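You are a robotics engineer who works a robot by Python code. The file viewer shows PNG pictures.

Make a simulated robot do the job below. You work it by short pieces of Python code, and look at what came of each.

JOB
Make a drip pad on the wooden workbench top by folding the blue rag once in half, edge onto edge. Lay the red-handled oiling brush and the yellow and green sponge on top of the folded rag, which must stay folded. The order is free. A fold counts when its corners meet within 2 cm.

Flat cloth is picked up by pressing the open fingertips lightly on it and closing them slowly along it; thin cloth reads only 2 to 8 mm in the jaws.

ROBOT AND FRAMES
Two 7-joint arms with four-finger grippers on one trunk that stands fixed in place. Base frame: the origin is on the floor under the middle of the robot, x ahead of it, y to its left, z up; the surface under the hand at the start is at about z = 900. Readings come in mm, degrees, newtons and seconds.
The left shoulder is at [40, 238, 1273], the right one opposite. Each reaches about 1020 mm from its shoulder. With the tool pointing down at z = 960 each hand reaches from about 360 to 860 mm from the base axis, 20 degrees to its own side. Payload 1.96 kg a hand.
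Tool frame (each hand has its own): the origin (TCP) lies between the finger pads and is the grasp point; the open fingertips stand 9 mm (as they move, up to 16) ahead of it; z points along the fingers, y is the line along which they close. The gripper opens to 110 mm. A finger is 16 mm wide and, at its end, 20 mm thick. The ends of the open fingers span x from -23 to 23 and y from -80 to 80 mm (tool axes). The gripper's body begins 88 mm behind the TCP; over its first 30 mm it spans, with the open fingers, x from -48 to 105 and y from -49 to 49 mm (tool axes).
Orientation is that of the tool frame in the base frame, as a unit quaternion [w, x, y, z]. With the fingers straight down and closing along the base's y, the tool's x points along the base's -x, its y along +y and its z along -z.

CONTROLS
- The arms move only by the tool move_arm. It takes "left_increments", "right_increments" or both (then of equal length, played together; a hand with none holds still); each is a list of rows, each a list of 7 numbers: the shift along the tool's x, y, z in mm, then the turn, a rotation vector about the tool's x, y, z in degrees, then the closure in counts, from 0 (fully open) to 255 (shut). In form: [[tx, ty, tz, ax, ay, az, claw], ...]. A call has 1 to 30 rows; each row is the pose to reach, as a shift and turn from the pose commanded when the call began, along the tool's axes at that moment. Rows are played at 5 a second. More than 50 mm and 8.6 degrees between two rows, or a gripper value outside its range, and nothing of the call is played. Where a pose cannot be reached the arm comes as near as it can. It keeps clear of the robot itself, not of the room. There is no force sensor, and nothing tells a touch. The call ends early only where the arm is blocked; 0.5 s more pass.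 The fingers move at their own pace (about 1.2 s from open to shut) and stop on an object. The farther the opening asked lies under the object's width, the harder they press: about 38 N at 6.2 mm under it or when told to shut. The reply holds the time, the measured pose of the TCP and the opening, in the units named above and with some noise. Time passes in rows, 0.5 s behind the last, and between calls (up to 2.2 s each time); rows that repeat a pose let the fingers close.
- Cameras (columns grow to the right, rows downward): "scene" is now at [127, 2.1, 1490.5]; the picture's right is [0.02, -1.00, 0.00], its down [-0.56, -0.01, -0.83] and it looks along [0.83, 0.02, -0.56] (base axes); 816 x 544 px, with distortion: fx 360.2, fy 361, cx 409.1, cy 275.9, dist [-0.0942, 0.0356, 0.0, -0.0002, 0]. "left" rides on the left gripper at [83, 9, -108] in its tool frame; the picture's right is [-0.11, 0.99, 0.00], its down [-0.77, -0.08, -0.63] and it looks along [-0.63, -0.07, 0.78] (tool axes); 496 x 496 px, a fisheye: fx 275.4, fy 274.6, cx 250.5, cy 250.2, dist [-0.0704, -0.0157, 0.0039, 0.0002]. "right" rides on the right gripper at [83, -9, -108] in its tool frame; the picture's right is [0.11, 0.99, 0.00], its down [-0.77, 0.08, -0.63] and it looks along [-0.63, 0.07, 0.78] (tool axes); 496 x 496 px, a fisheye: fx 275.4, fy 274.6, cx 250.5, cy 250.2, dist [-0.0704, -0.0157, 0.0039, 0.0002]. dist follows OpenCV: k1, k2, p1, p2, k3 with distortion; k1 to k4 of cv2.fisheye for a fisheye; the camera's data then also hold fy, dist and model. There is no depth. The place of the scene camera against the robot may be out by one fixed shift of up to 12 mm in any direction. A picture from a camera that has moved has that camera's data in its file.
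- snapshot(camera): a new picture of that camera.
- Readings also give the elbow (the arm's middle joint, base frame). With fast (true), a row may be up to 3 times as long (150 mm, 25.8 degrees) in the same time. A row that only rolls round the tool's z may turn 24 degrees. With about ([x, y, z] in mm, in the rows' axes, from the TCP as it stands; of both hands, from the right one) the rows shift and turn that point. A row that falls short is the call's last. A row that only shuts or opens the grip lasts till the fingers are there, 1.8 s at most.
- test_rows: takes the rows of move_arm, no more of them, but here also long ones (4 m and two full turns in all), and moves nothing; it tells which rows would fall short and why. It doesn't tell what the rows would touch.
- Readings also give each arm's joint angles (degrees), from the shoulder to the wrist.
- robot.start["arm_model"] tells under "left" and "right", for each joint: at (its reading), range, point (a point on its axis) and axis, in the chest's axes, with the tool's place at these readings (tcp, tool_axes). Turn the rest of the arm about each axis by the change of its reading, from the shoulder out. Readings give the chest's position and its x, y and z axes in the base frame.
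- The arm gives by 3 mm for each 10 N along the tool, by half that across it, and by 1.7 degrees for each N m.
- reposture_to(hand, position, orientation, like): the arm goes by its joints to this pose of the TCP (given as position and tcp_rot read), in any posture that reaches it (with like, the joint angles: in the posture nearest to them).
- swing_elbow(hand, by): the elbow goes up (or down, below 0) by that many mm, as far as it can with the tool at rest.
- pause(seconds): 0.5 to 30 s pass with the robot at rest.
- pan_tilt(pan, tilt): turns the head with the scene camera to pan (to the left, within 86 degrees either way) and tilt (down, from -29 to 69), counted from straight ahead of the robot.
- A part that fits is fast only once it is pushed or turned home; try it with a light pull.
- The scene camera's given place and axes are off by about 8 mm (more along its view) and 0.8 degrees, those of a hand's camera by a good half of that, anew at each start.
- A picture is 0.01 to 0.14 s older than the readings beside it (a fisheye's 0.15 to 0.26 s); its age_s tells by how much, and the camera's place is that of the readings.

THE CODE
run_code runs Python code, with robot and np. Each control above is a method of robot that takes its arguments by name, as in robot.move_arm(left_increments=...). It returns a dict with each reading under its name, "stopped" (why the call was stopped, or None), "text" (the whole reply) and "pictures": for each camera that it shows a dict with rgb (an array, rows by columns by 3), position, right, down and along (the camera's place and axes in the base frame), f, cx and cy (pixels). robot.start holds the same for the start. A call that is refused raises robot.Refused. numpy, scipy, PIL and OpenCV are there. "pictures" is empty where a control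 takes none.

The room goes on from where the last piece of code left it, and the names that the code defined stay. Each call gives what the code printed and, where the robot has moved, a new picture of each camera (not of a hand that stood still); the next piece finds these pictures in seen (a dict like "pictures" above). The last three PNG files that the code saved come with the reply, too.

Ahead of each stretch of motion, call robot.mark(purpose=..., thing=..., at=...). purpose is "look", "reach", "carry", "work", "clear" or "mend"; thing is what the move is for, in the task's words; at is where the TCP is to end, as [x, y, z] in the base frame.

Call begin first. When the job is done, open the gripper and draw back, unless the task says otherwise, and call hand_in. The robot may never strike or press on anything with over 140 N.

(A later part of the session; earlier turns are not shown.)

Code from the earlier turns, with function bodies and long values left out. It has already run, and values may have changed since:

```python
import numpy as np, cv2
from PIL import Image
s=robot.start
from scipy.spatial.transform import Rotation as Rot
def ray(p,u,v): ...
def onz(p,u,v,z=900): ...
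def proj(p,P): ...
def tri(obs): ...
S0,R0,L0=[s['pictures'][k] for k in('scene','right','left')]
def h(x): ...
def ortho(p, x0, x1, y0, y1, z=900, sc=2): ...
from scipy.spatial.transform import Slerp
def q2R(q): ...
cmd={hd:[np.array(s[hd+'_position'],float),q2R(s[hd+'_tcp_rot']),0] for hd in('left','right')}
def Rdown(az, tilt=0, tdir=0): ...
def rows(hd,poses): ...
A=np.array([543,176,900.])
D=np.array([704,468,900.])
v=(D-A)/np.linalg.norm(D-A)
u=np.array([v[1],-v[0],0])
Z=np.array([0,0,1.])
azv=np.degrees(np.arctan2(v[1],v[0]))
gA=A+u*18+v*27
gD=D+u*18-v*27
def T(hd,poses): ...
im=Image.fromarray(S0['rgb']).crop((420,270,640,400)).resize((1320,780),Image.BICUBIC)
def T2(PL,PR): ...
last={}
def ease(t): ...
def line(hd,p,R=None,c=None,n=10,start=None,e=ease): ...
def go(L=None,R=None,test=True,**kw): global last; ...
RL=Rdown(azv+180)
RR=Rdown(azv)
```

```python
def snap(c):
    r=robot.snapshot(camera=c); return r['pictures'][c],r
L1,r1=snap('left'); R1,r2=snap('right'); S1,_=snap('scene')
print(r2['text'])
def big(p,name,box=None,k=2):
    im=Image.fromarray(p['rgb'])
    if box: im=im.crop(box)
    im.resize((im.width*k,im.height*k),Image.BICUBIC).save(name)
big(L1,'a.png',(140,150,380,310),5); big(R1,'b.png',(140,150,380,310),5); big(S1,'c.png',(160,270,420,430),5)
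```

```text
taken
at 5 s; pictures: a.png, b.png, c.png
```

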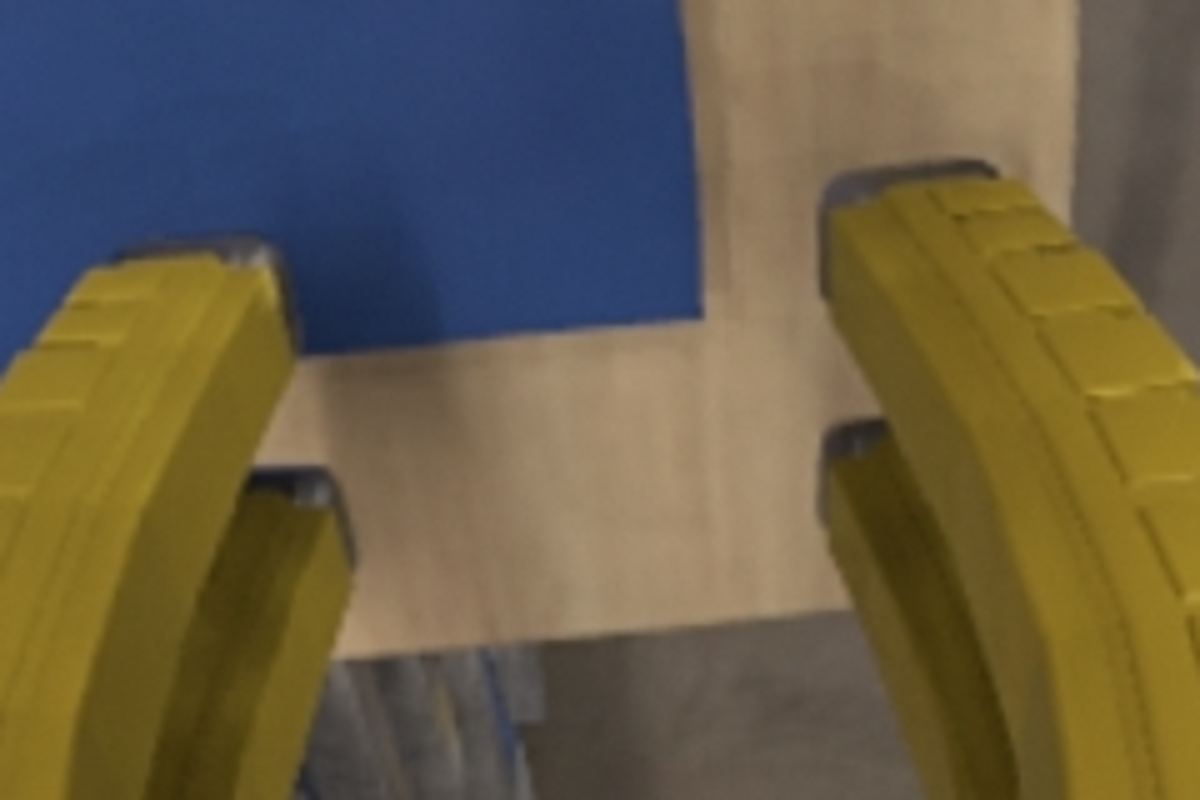

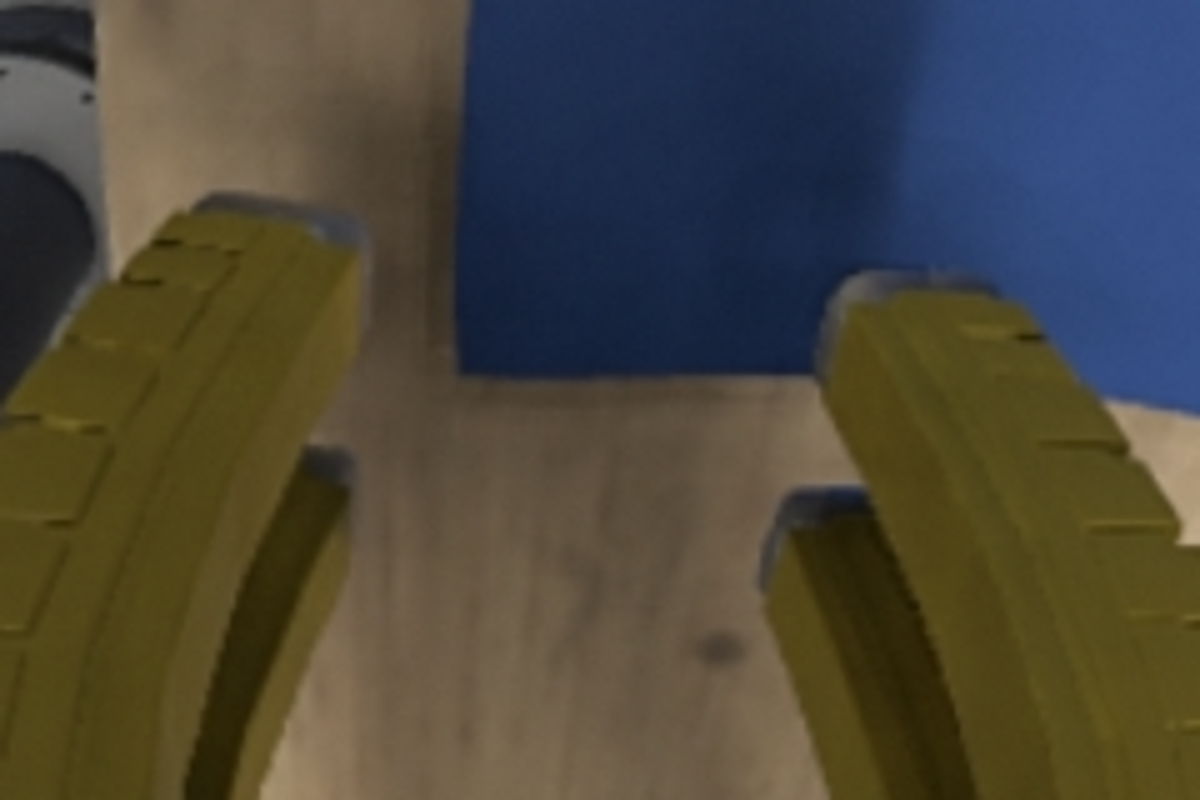

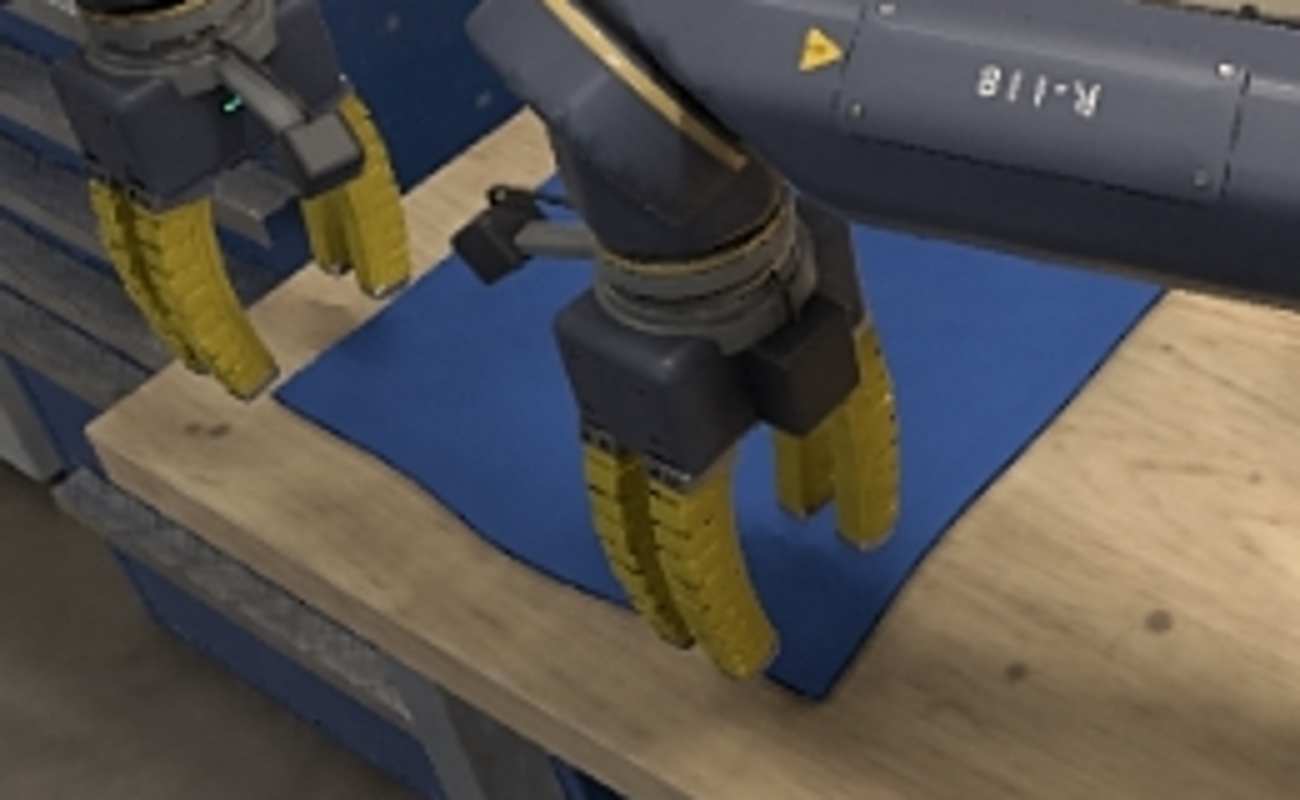

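```python
def px(box,k,x,y): return box[0]+(x+0.5)/k-0.5, box[1]+(y+0.5)/k-0.5
bx=(140,150,380,310); bs=(160,270,420,430)
dL=px(bx,5,704,319); aR=px(bx,5,459,376)
print('D',onz(L1,*dL,902),onz(S1,*px(bs,5,274,397),902),onz(R0,h(879),h(593),902), tri([(L1,*dL),(S1,*px(bs,5,274,397))]))
print('A',onz(R1,*aR,902),onz(S1,*px(bs,5,820,699),902),onz(L0,h(456),h(351),902), tri([(R1,*aR),(L0,h(456),h(351))]), tri([(R1,*aR),(S1,*px(bs,5,820,699))]))
print('knot3',tri([(R1,*px(bx,5,719,649)),(R0,h(722),h(457))]),tri([(R1,*px(bx,5,719,649)),(L0,h(352),h(374))]), onz(R1,*px(bx,5,719,649)))
print('knot1',tri([(R1,249.5,342.7),(R0,h(663),h(369))]),tri([(R1,249.5,342.7),(L0,h(226),h(300))]))
def intool(p,r,hd,uv,xp):
    o,d=ray(p,*uv); Rm=q2R(r[hd+'_tcp_rot']); o=Rm.inv().apply(o-np.array(r[hd+'_position'])); d=Rm.inv().apply(d)
    return o+d*(xp-o[0])/d[0]
for nm,p,hd,ps in(('L',L1,'left',[(120,255,23),(170,238,23),(265,235,23),(285,275,23),(300,350,7),(825,185,23),(900,168,23),(985,160,23),(1000,178,23),(822,290,7),(325,468,-7),(355,565,-23),(830,425,-7),(820,520,-23)]),
                  ('R',R1,'right',[(195,205,23),(220,192,23),(355,213,23),(368,240,23),(845,278,23),(870,268,23),(985,275,23),(352,452,-7),(790,492,-7),(762,590,-23)])):
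    for x,y,xp in ps: print(nm,(x,y),intool(p,last,hd,px(bx,5,x,y),xp))
Image.fromarray(ortho(L1,600,900,250,550,z=902,sc=3)).save('a.png')
Image.fromarray(ortho(R1,480,780,100,400,z=902,sc=3)).save('b.png')
```

```text
D [695.8 461.6 902. ] [683.4 457.9 902. ] [707.8 471.7 902. ] (array([700.2, 471.7, 884.2]), [0.06309318499068002, 0.06309318499045494])
A [547.3 171.8 902. ] [535.8 172.8 902. ] [543.6 176.6 902. ] (array([545.8, 174.1, 901.1]), [2.8989949011587024, 2.898994901158647]) (array([543.1, 171.8, 896. ]), [3.976111535800893, 3.976111535800802])
knot3 (array([563. , 105.3, 902.2]), [1.3216282362346654, 1.32162823623465]) (array([561.8, 100.4, 896.2]), [1.6364434960049115, 1.6364434960048169]) [563.5 102.3 900. ]
knot1 (array([495.5,  19.4, 900.8]), [0.7584750423925417, 0.758475042392631]) (array([492.7,  12. , 895.8]), [0.4576530585381559, 0.4576530585382514])
L (120, 255) [ 23.  -43.3  18.1]
L (170, 238) [ 23.  -38.   20.5]
L (265, 235) [ 23.  -26.7  17.9]
L (285, 275) [ 23.  -22.9   8.5]
L (300, 350) [  7.  -26.6  20.3]
L (825, 185) [23.  30.9 16.8]
L (900, 168) [23.  39.4 19.9]
L (985, 160) [23.  49.1 20.9]
L (1000, 178) [23.  49.4 16.5]
L (822, 290) [ 7.  31.4 22.8]
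L (325, 468) [ -7.  -26.2  16.7]
L (355, 565) [-23.  -26.   17.9]
L (830, 425) [-7.  31.3 16.6]
L (820, 520) [-23.   30.8  19. ]
R (195, 205) [ 23.  -37.3   7.8]
R (220, 192) [ 23.  -35.5  10.9]
R (355, 213) [ 23.  -21.8   8.2]
R (368, 240) [ 23.  -19.9   3. ]
R (845, 278) [23.  24.9  4.9]
R (870, 268) [23.  28.   7.6]
R (985, 275) [23.  40.8  9.6]
R (352, 452) [ -7.  -21.5  10.2]
R (790, 492) [-7.  26.4  9.8]
R (762, 590) [-23.   26.7  11.2]
at 5 s; pictures: a.png, b.png
```

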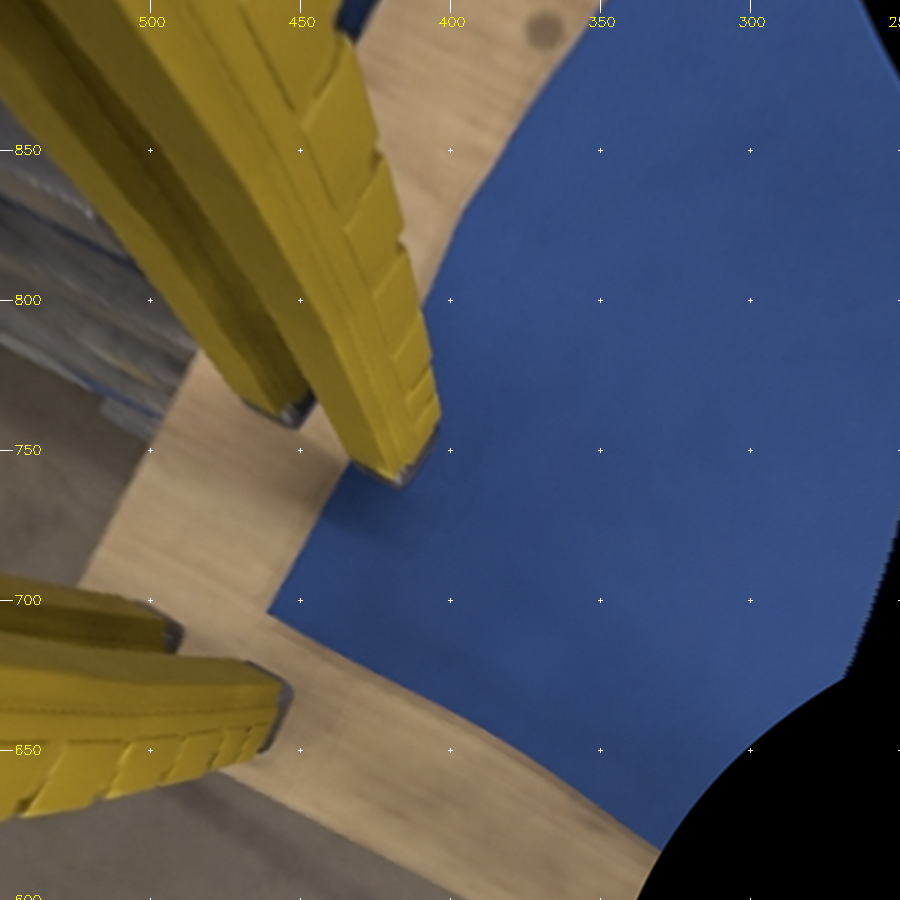

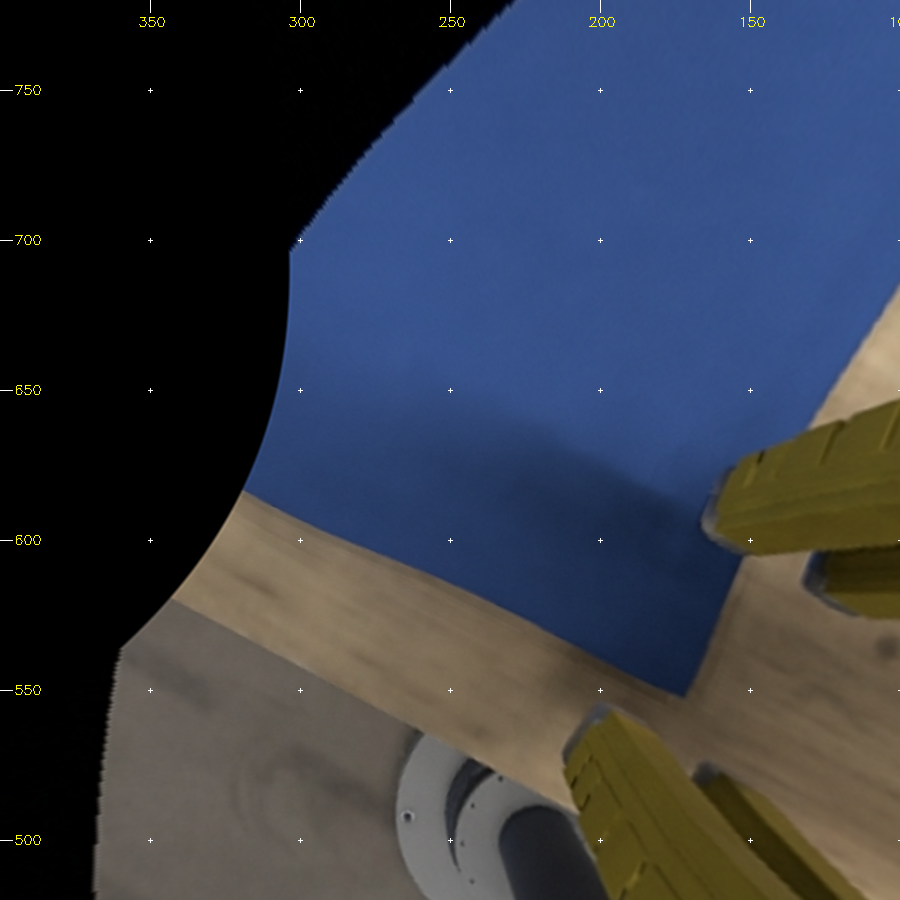

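```python
A=np.array([546.5,175.6,900]);D=np.array([698.9,462.4,900])
v=(D-A)/np.linalg.norm(D-A); u=np.array([v[1],-v[0],0]); azv=np.degrees(np.arctan2(v[1],v[0]))
RL=Rdown(azv+180); RR=Rdown(azv)
gA=A+u*41+v*30; gD=D+u*41-v*27
offL=np.array([-1.2,0.3,0]); offR=np.array([-0.8,-0.3,0])
def desc(hd,g,R):
    p0=cmd[hd][0]; out=[]
    for fxy,z in((0.25,953),(0.65,943),(0.92,933),(1,925),(1,920),(1,916.5),(1,914)):
        p=p0+(g-p0)*fxy; p[2]=z; out.append((p,R,145))
    return out
robot.mark(purpose='reach',thing='blue rag',at=[float(a) for a in gD+Z*14])
r=go(desc('left',gD-offL,RL),desc('right',gA-offR,RR))
```

```text
left cmd [723.6 419.  914. ] meas [721.5 419.  918.4] d [-2.1 -0.   4.4] rot [ 0.2 -0.1 -0.2] w 48.4 j [77.7, 40.4, -86.2, 59.6, -126.1, 98.1, -128.6]
right cmd [597.6 183.2 914. ] meas [597.2 182.9 918.6] d [-0.4 -0.3  4.6] rot [ 0.2 -0.1 -0.2] w 47.9 j [74.3, -9.7, -85.0, 61.8, -142.0, 108.3, -25.7]
stopped None t 7.7
at 8 s; pictures: scene, right, left
```

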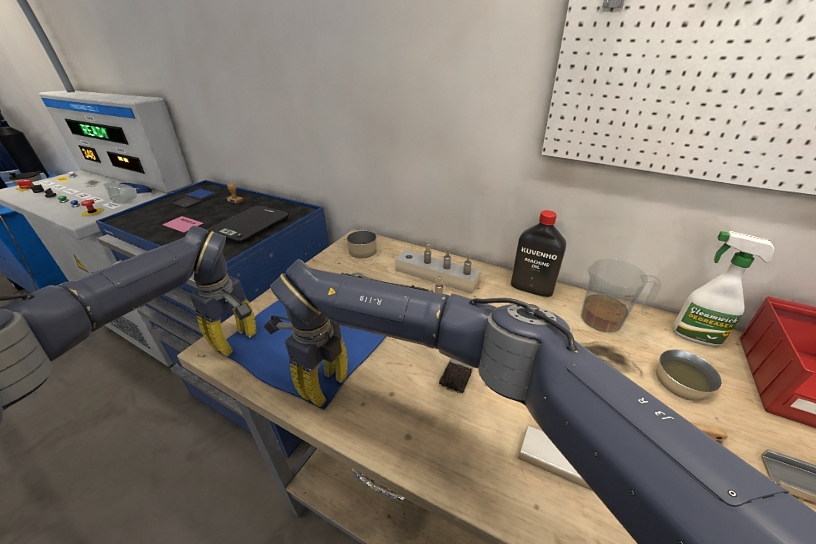

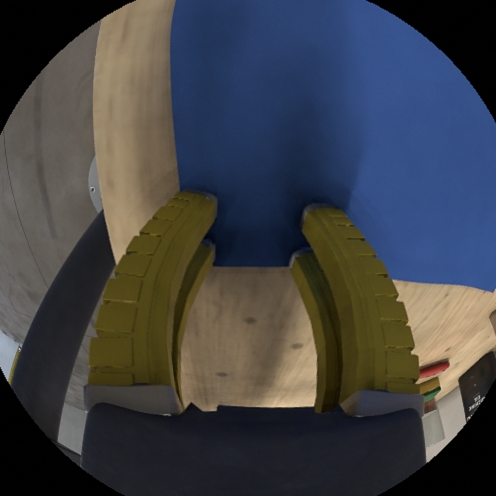

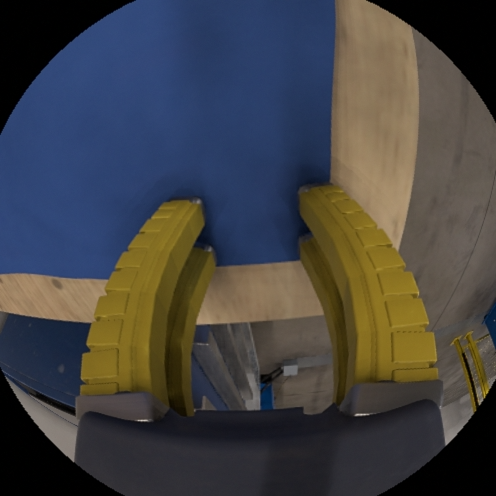

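```python
robot.mark(purpose='reach',thing='blue rag',at=[float(a) for a in gD+Z*17])
cs=[160,175,190,205,220,235,255,255]
def pin(hd):
    p,R,_=cmd[hd]; return [(p+Z*min(0.5,0.25*i),R,c) for i,c in enumerate(cs)]
r=go(pin('left'),pin('right'))
big(r['pictures']['left'],'a.png',(140,150,380,390),4); big(r['pictures']['right'],'b.png',(140,150,380,390),4); big(r['pictures']['scene'],'c.png',(160,270,420,430),5)
```

```text
left cmd [723.6 419.  914.5] meas [720.9 418.  917. ] d [-2.7 -1.   2.5] rot [ 0.  0. -0.] w 8.1 j [77.5, 40.4, -86.1, 59.5, -126.0, 97.8, -128.6]
right cmd [597.6 183.2 914.5] meas [598.3 183.2 915.2] d [0.7 0.  0.7] rot [0.2 0.1 0.2] w 7.8 j [74.2, -9.7, -85.1, 61.7, -141.7, 108.1, -26.0]
stopped None t 15.7
Traceback (most recent call last):
  File "code9", line 7, in <module>
    big(r['pictures']['left'],'a.png',(140,150,380,390),4); big(r['pictures']['right'],'b.png',(140,150,380,390),4); big(r['pictures']['scene'],'c.png',(160,270,420,430),5)
        ~~~~~~~~~~~~~^^^^^^^^
KeyError: 'left'
at 16 s; pictures: scene, right, left
```

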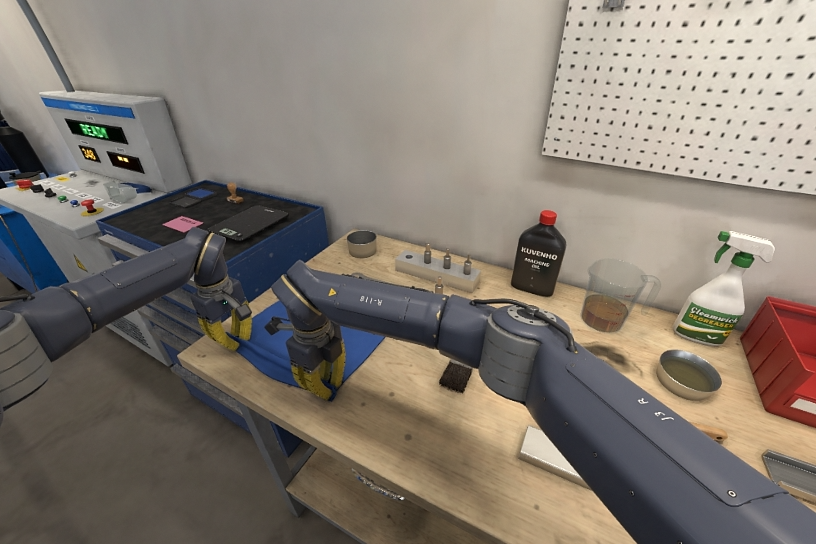

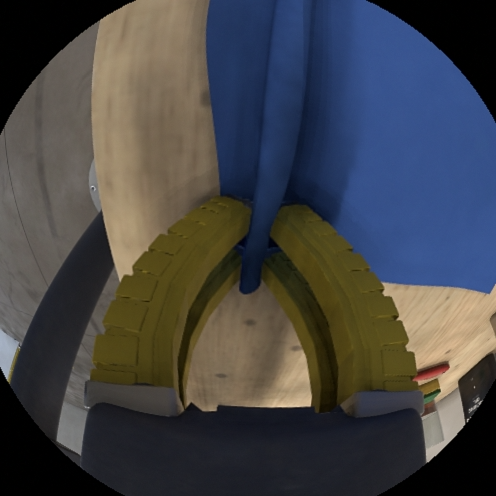

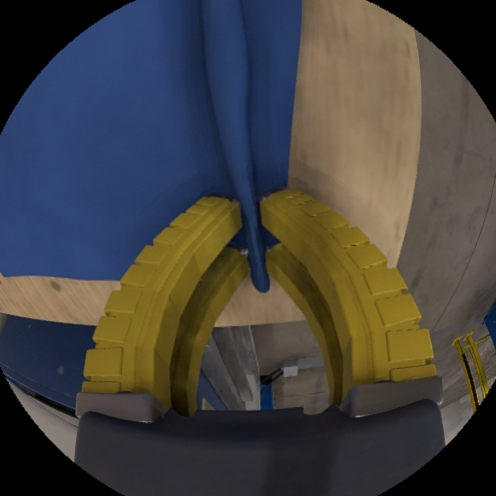

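```python
def at(p): return [round(float(a),1) for a in p]
pl=gD-offL-u*26+Z*160; pr=gA-offR-u*26+Z*160
robot.mark(purpose='work',thing='blue rag',at=at(pl))
r=go(line('left',pl,n=10),line('right',pr,n=10))
L2,_=snap('left'); R2,_=snap('right'); S2,_=snap('scene')
big(L2,'a.png',None,2); big(R2,'b.png',None,2); big(S2,'c.png',(140,230,440,430),4)
```

```text
left cmd [ 700.7  431.2 1060. ] meas [ 699.2  431.8 1058.6] d [-1.5  0.6 -1.4] rot [ 0.  0. -0.] w 8.1 j [91.3, 46.2, -90.3, 69.2, -125.3, 110.8, -130.9]
right cmd [ 574.6  195.4 1060. ] meas [ 573.   196.4 1058.8] d [-1.6  1.  -1.2] rot [ 0.2  0.3 -0. ] w 7.7 j [86.6, -9.6, -82.4, 69.0, -136.0, 118.7, -24.3]
stopped None t 18.2
at 19 s; pictures: scene, right, left, a.png, b.png, c.png
```

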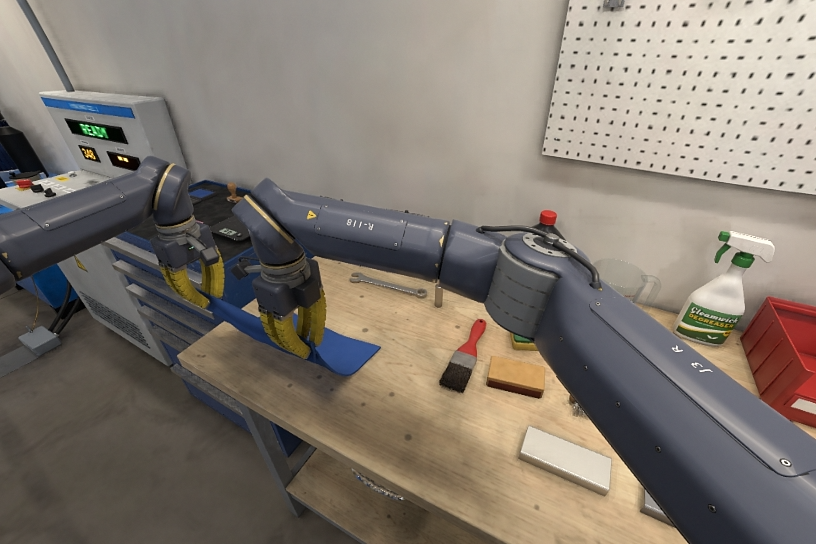

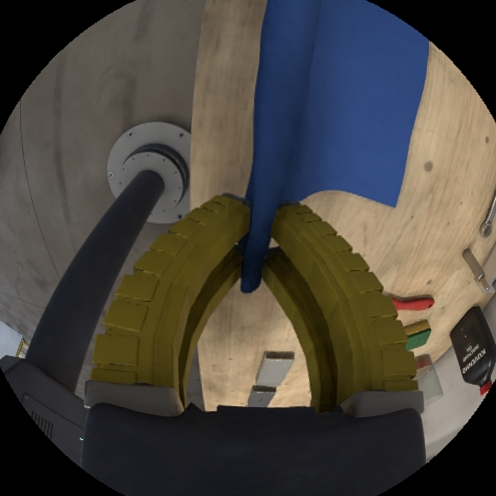

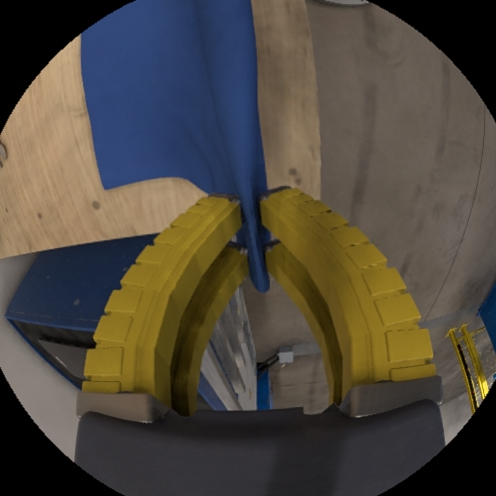

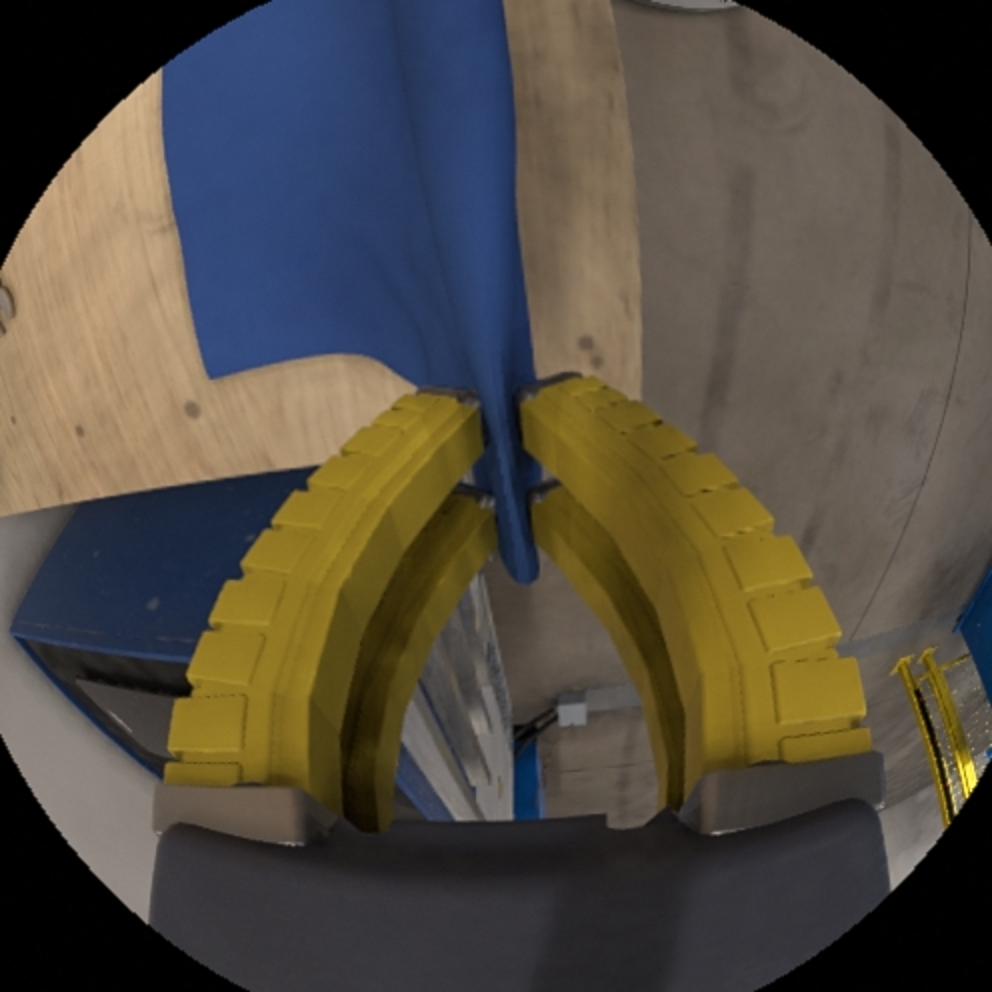

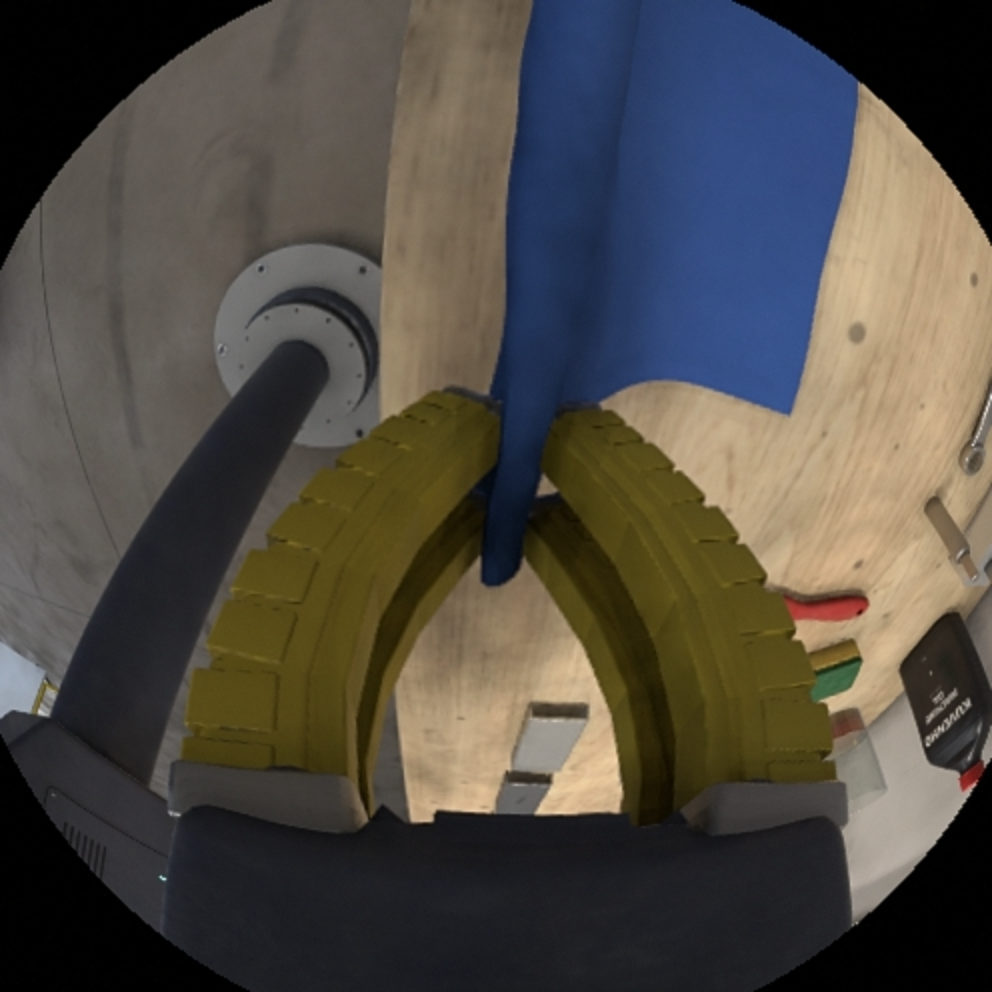

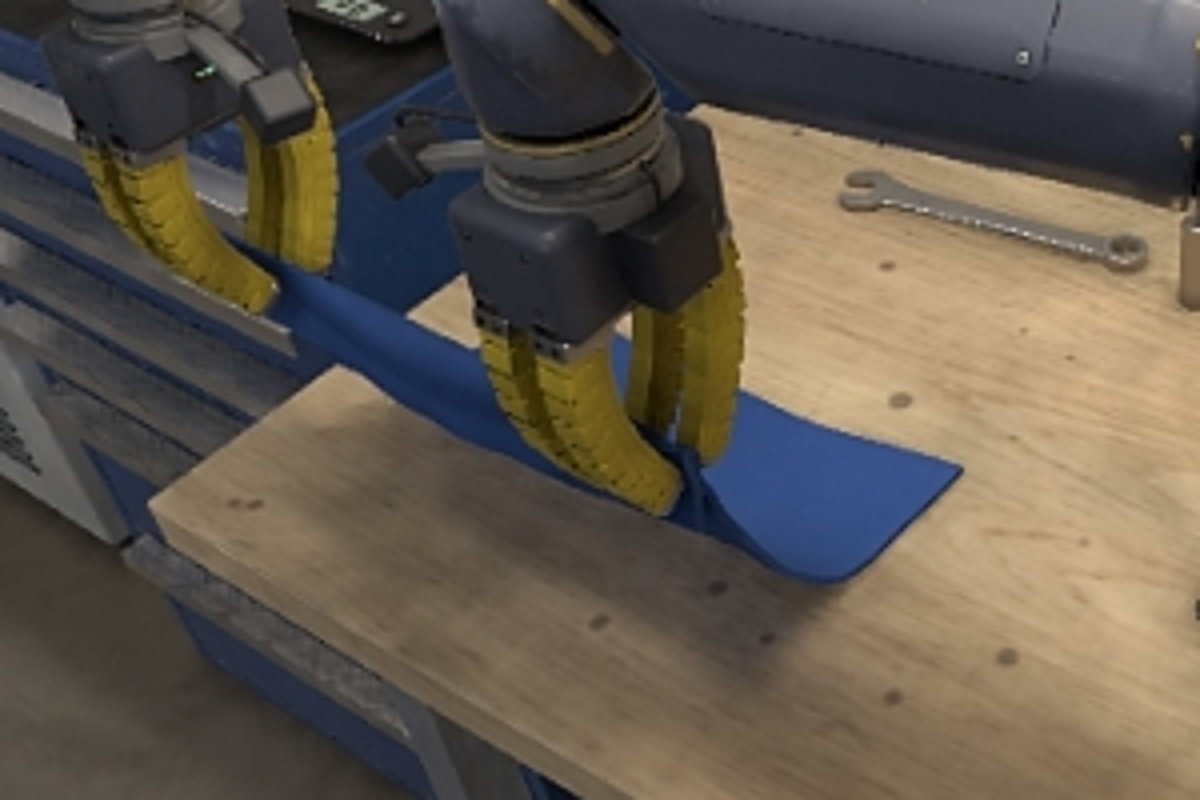

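```python
def uv(P): P=np.array(P); return np.array([(P-A)@u,(P-A)@v,P[2]])
def W(a,b,z): return A+u*a+v*b+Z*(z-900)
bs2=(140,230,440,430)
Bn=onz(R2,h(791),h(414),902); Cn=onz(L2,h(209),h(378),902)
print('B',Bn,uv(Bn),'scene',uv(onz(S2,*px(bs2,4,963,467),902)),' scene A0',uv(onz(S1,*px(bs,5,820,699),902)))
print('C',Cn,uv(Cn))
print('orig B,C',uv(onz(R0,h(556),h(630),902)),uv(onz(L0,h(325),h(622),902)),uv(onz(L0,h(586),h(698),902)))
def onv(p,a,b,vv):
    o,d=ray(p,a,b); t=(vv-(o-A)@v)/(d@v); return uv(o+d*t)
print('right edge by scene')
for x,y in((963,467),(920,510),(880,550),(850,576),(825,583),(795,577),(770,560),(745,535),(720,505),(705,478),(697,452),(690,447),(672,518),(700,533)):
    print((x,y),onv(S2,*px(bs2,4,x,y),1.0))
print('by right cam')
for x,y in((791,414),(740,400),(700,387),(665,379),(640,383),(620,392),(602,403)):
    print((x,y),onv(R2,h(x),h(y),3))
print('by left cam')
for x,y in((209,378),(260,366),(300,357),(340,353),(370,357),(395,372),(415,387)):
    print((x,y),onv(L2,h(x),h(y),321))
print('tcp',uv(last['left_position']),uv(last['right_position']))
print('table edge',uv(onz(S2,*px(bs2,4,152,502),900)),uv(onz(R2,h(382),h(380),900)),uv(onz(L2,h(640),h(380),900)))
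big(S2,'c.png',(285,325,385,385),12)
Image.fromarray(ortho(R2,500,900,0,400,z=902,sc=2)).save('a.png')
Image.fromarray(ortho(L2,600,1000,150,550,z=902,sc=2)).save('b.png')
```

```text
B [715.   73.4 902. ] [196.7 -11.2 902. ] scene [185.2 -11.5 902. ]  scene A0 [ -8.1  -7.5 902. ]
C [864.5 360.8 902. ] [193.9 312.7 902. ]
orig B,C [319.6  -4.9 902. ] [322.8  -0.8 902. ] [320.2 318.7 902. ]
right edge by scene
(963, 467) [202.7   1.  880.3]
(920, 510) [158.6   1.  885.4]
(880, 550) [120.4   1.  889.7]
(850, 576) [ 94.    1.  895.5]
(825, 583) [ 74.7   1.  909.8]
(795, 577) [ 54.6   1.  934.9]
(770, 560) [ 40.5   1.  961.5]
(745, 535) [ 28.3   1.  990.7]
(720, 505) [  17.5    1.  1020.4]
(705, 478) [  12.4    1.  1041.7]
(697, 452) [  11.1    1.  1058.3]
(690, 447) [   8.     1.  1063.9]
(672, 518) [  -9.6    1.  1037.5]
(700, 533) [   3.2    1.  1016. ]
by right cam
(791, 414) [174.8   3.  932.2]
(740, 400) [142.5   3.  927.6]
(700, 387) [120.6   3.  920.5]
(665, 379) [101.1   3.  918. ]
(640, 383) [ 85.    3.  927.9]
(620, 392) [ 72.1   3.  941.3]
(602, 403) [ 61.2   3.  954.9]
by left cam
(209, 378) [209.2 321.  880.2]
(260, 366) [168.6 321.  879.9]
(300, 357) [140.6 321.  878.6]
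(340, 353) [112.7 321.  884.2]
(370, 357) [ 91.2 321.  897.9]
(395, 372) [ 72.6 321.  923. ]
(415, 387) [ 59.6 321.  943. ]
tcp [  14.6  297.9 1058.6] [  13.6   30.8 1058.8]
table edge [-66.8 373.5 900. ] [-46.1 -24.3 900. ] [-53.7 349.6 900. ]
at 19 s; pictures: c.png, a.png, b.png
```

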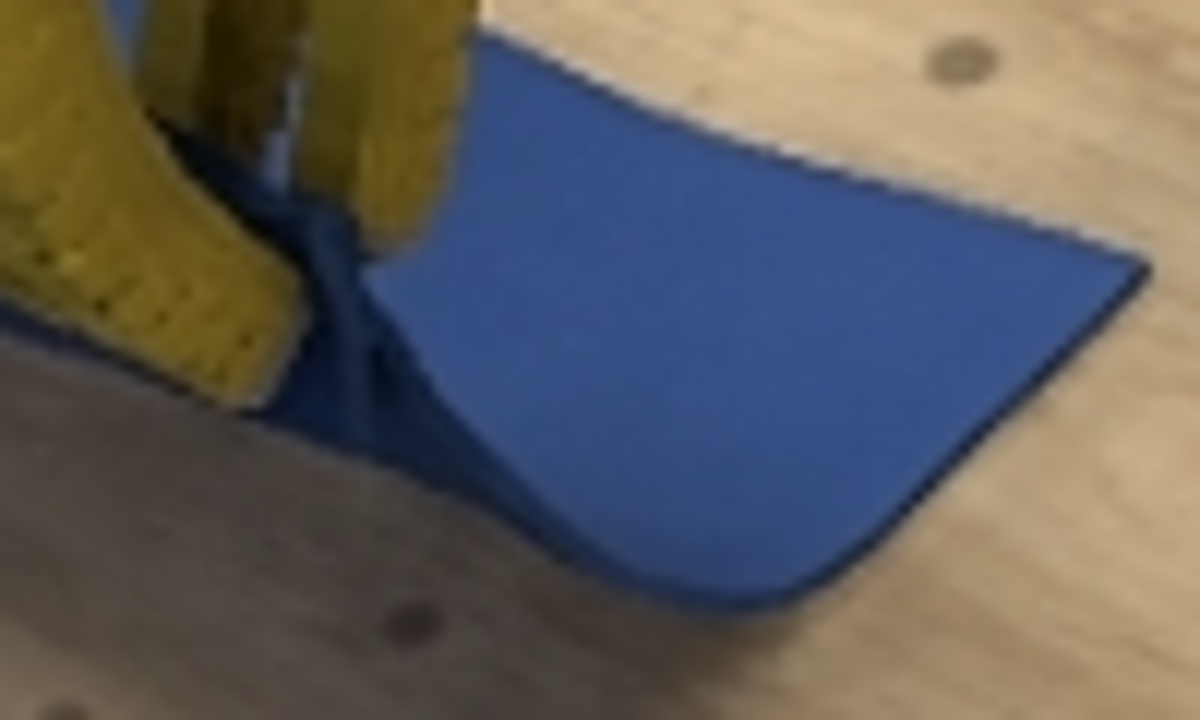

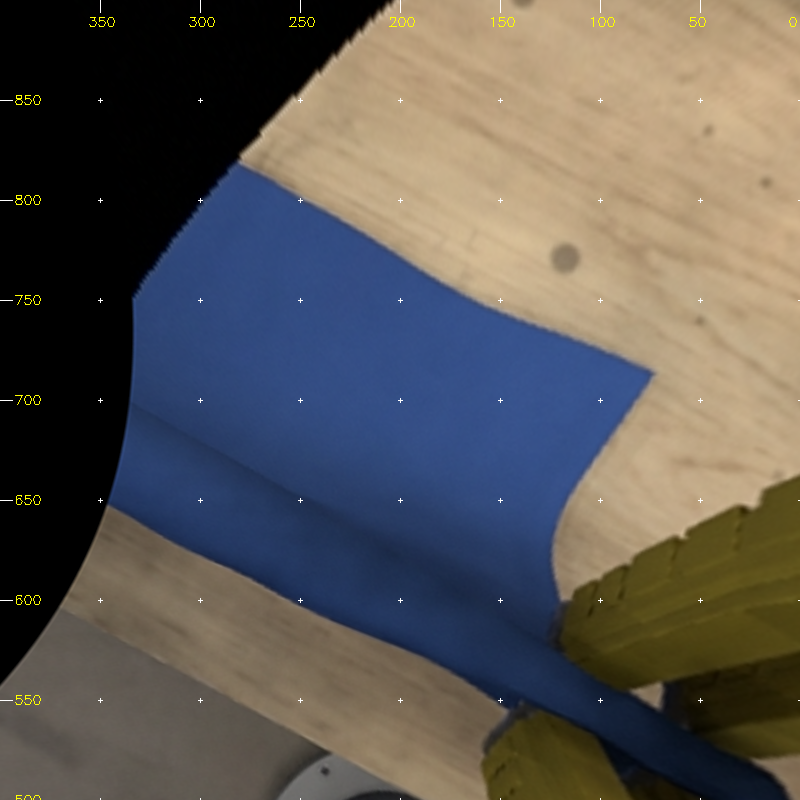

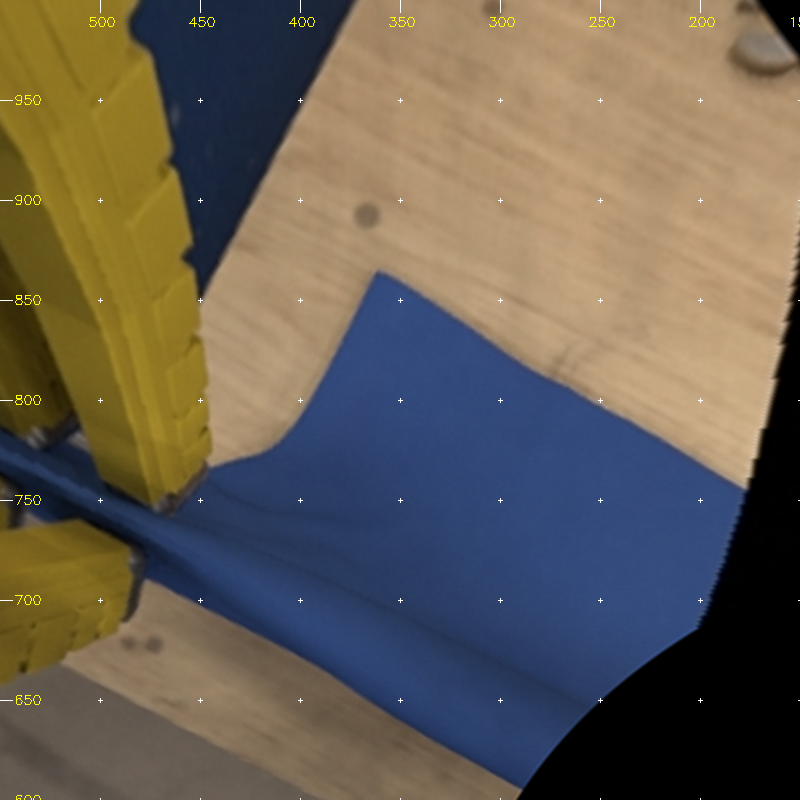

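```python
from scipy.interpolate import CubicSpline, PchipInterpolator
def spl(hd,pts,n,Rs=None,cs=None,e=ease):
    p0,R0_,c0=cmd[hd]; P=np.array([p0]+[np.array(p,float) for p in pts])
    d=np.r_[0,np.cumsum(np.linalg.norm(np.diff(P,axis=0),axis=1))]; d/=d[-1]
    f=PchipInterpolator(d,P); ts=[min(1,e(i/n)) for i in range(1,n+1)]
    sl=Slerp(d,Rot.concatenate([R0_]+(Rs or [R0_]*len(pts)))); cc=[c0]+(cs or [c0]*len(pts))
    return [(f(t),sl(t),np.interp(t,d,cc)) for t in ts]
vL=uv(cmd['left'][0])[1]; vR=uv(cmd['right'][0])[1]; print(uv(cmd['left'][0]),uv(cmd['right'][0]))
duL=1.0; duR=1.0
def both(path,n,**k):
    return (spl('left',[W(a+duL,vL+b,z) for a,b,z in path],n,**k),spl('right',[W(a+duR,vR+b,z) for a,b,z in path],n,**k))
PL,PR=both([(10,-25,1120),(6,-58,1168),(5,-70,1192)],12)
robot.mark(purpose='work',thing='blue rag',at=at(PL[-1][0]))
r=go(PL,PR)
L3,_=snap('left'); R3,_=snap('right'); S3,_=snap('scene')
big(S3,'c.png',(140,150,460,430),4)
```

```text
[  16.2  298.1 1060. ] [  15.6   30.6 1060. ]
left cmd [ 658.8  374.2 1192. ] meas [ 655.1  373.9 1192.1] d [-3.7 -0.3  0.1] rot [ 0.  0. -0.] w 8.1 j [104.0, 46.5, -91.2, 80.1, -125.9, 125.2, -127.8]
right cmd [ 533.3  138.  1192. ] meas [ 532.5  135.8 1191.7] d [-0.8 -2.2 -0.3] rot [ 0.2  0.3 -0. ] w 7.7 j [97.1, -1.5, -77.0, 82.9, -131.1, 129.9, -23.1]
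stopped None t 21.4
at 22 s; pictures: scene, right, left, c.png
```

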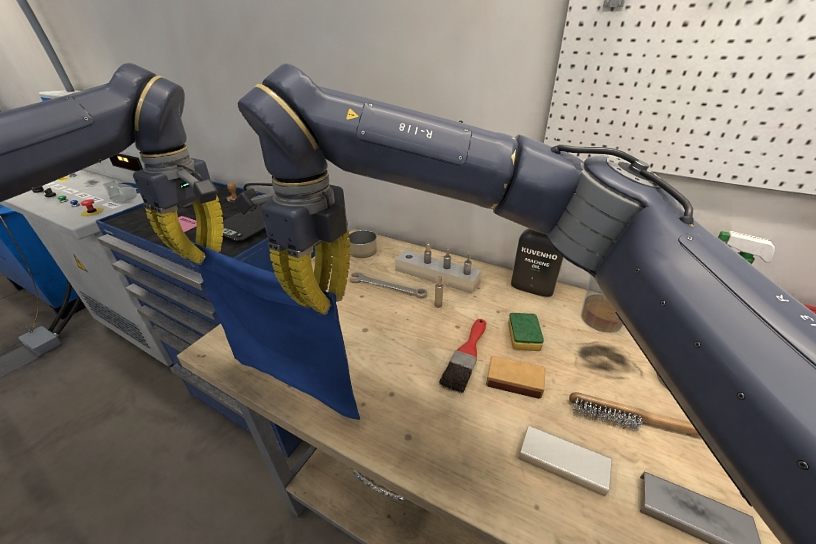

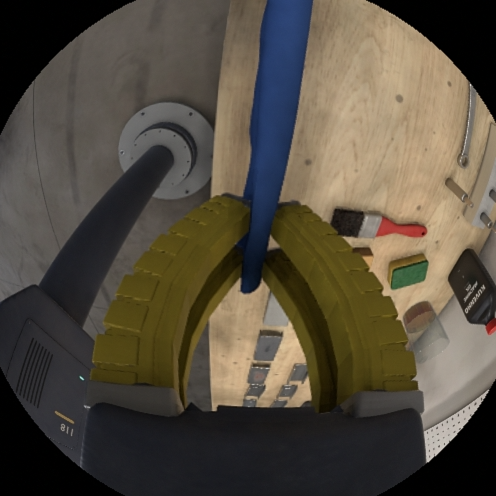

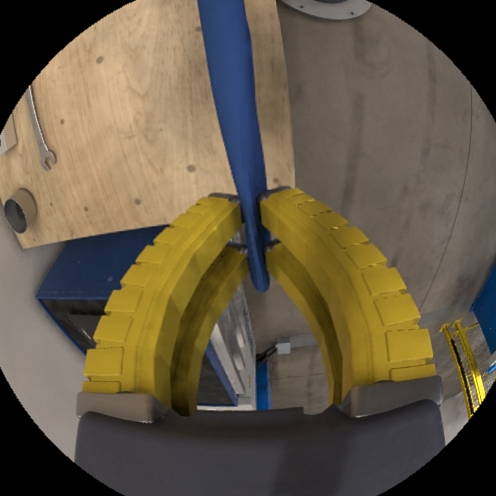

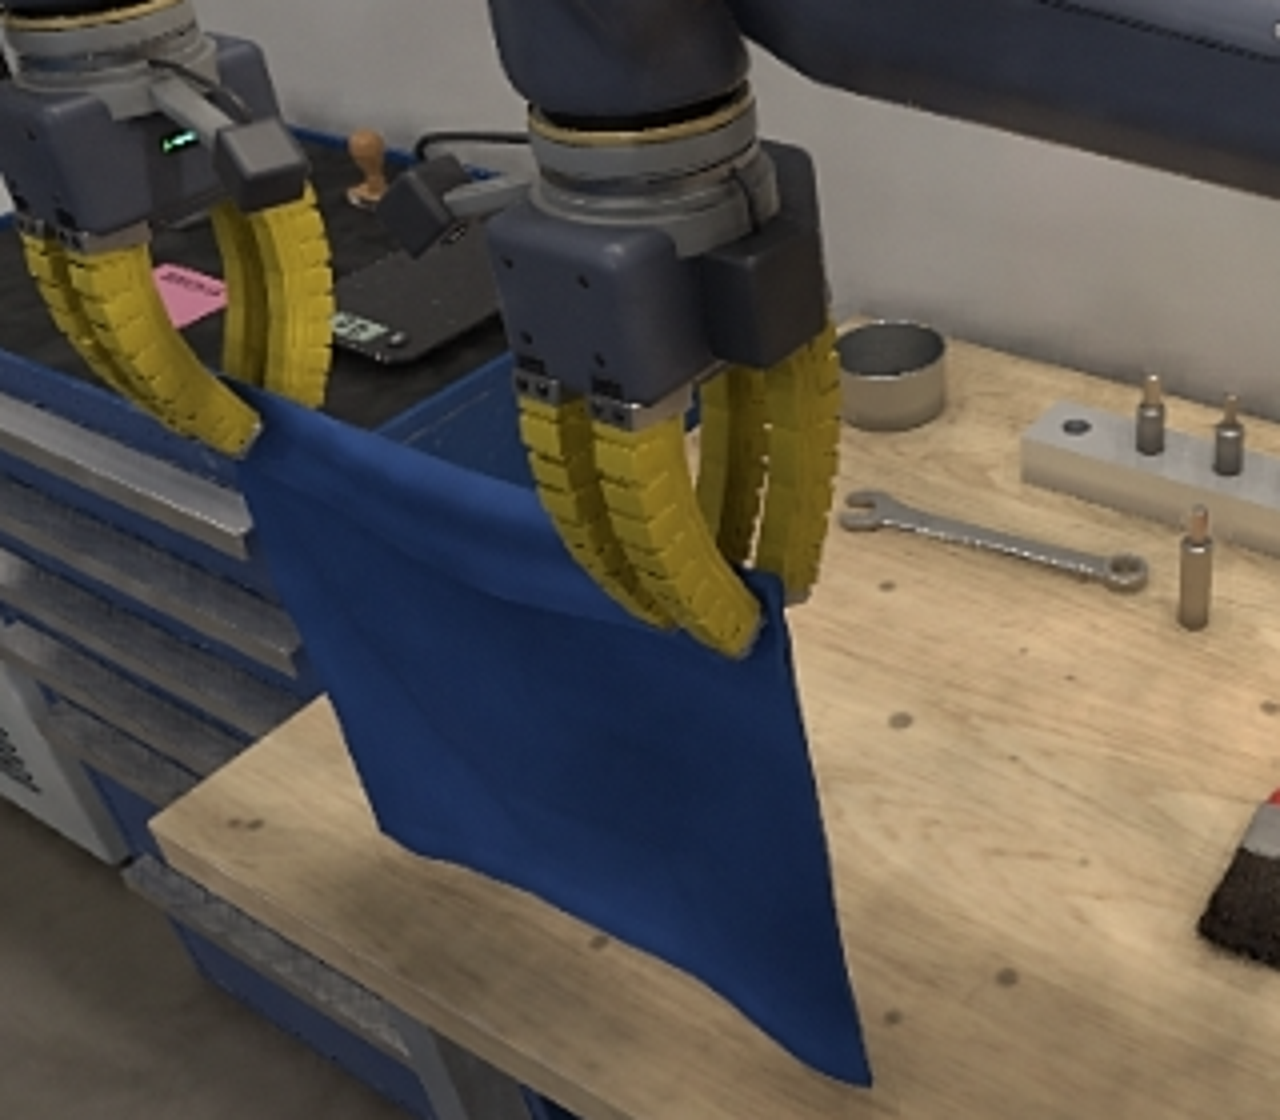

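```python
def onu(p,a,b,uu):
    o,d=ray(p,a,b); t=(uu-(o-A)@u)/(d@u); return uv(o+d*t)
b3=(140,150,460,430)
for x,y in((870,1086),(700,980),(560,905),(420,855),(383,832),(778,577),(222,374),(790,655),(500,598)):
    print((x,y),[onu(S3,*px(b3,4,x,y),uu) for uu in(-15,-5,5)])
print(uv(last['left_position']),uv(last['right_position']))
S3b,_=snap('scene'); big(S3b,'c.png',(140,150,460,430),4)
```

```text
(870, 1086) [array([-15. , -94.6, 938.6]), array([ -5. , -85.3, 918.5]), array([  5. , -76. , 898.4])]
(700, 980) [array([-15. ,  -1.3, 950.6]), array([ -5. ,  11.4, 930.9]), array([  5. ,  24.1, 911.2])]
(560, 905) [array([-15. ,  87.2, 949.2]), array([ -5. , 103.1, 929.5]), array([  5. , 119.1, 909.7])]
(420, 855) [array([-15. , 197.9, 922.4]), array([ -5. , 217.9, 901.7]), array([  5. , 237.9, 880.9])]
(383, 832) [array([-15. , 226.7, 924.1]), array([ -5. , 247.7, 903.5]), array([  5. , 268.8, 882.8])]
(778, 577) [array([ -15. ,  -87.1, 1211.3]), array([  -5. ,  -77.5, 1201.1]), array([   5. ,  -67.9, 1191. ])]
(222, 374) [array([ -15. ,  212.7, 1205.8]), array([  -5. ,  233.2, 1195.4]), array([   5. ,  253.7, 1185. ])]
(790, 655) [array([ -15. ,  -87.2, 1178.8]), array([  -5. ,  -77.6, 1167.4]), array([   5.,  -68., 1156.])]
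(500, 598) [array([ -15. ,   63. , 1145.1]), array([  -5. ,   78. , 1132.5]), array([   5. ,   93.1, 1119.9])]
[   2.8  226.1 1192.1] [   6.3  -41.7 1191.7]
at 24 s; pictures: c.png
```

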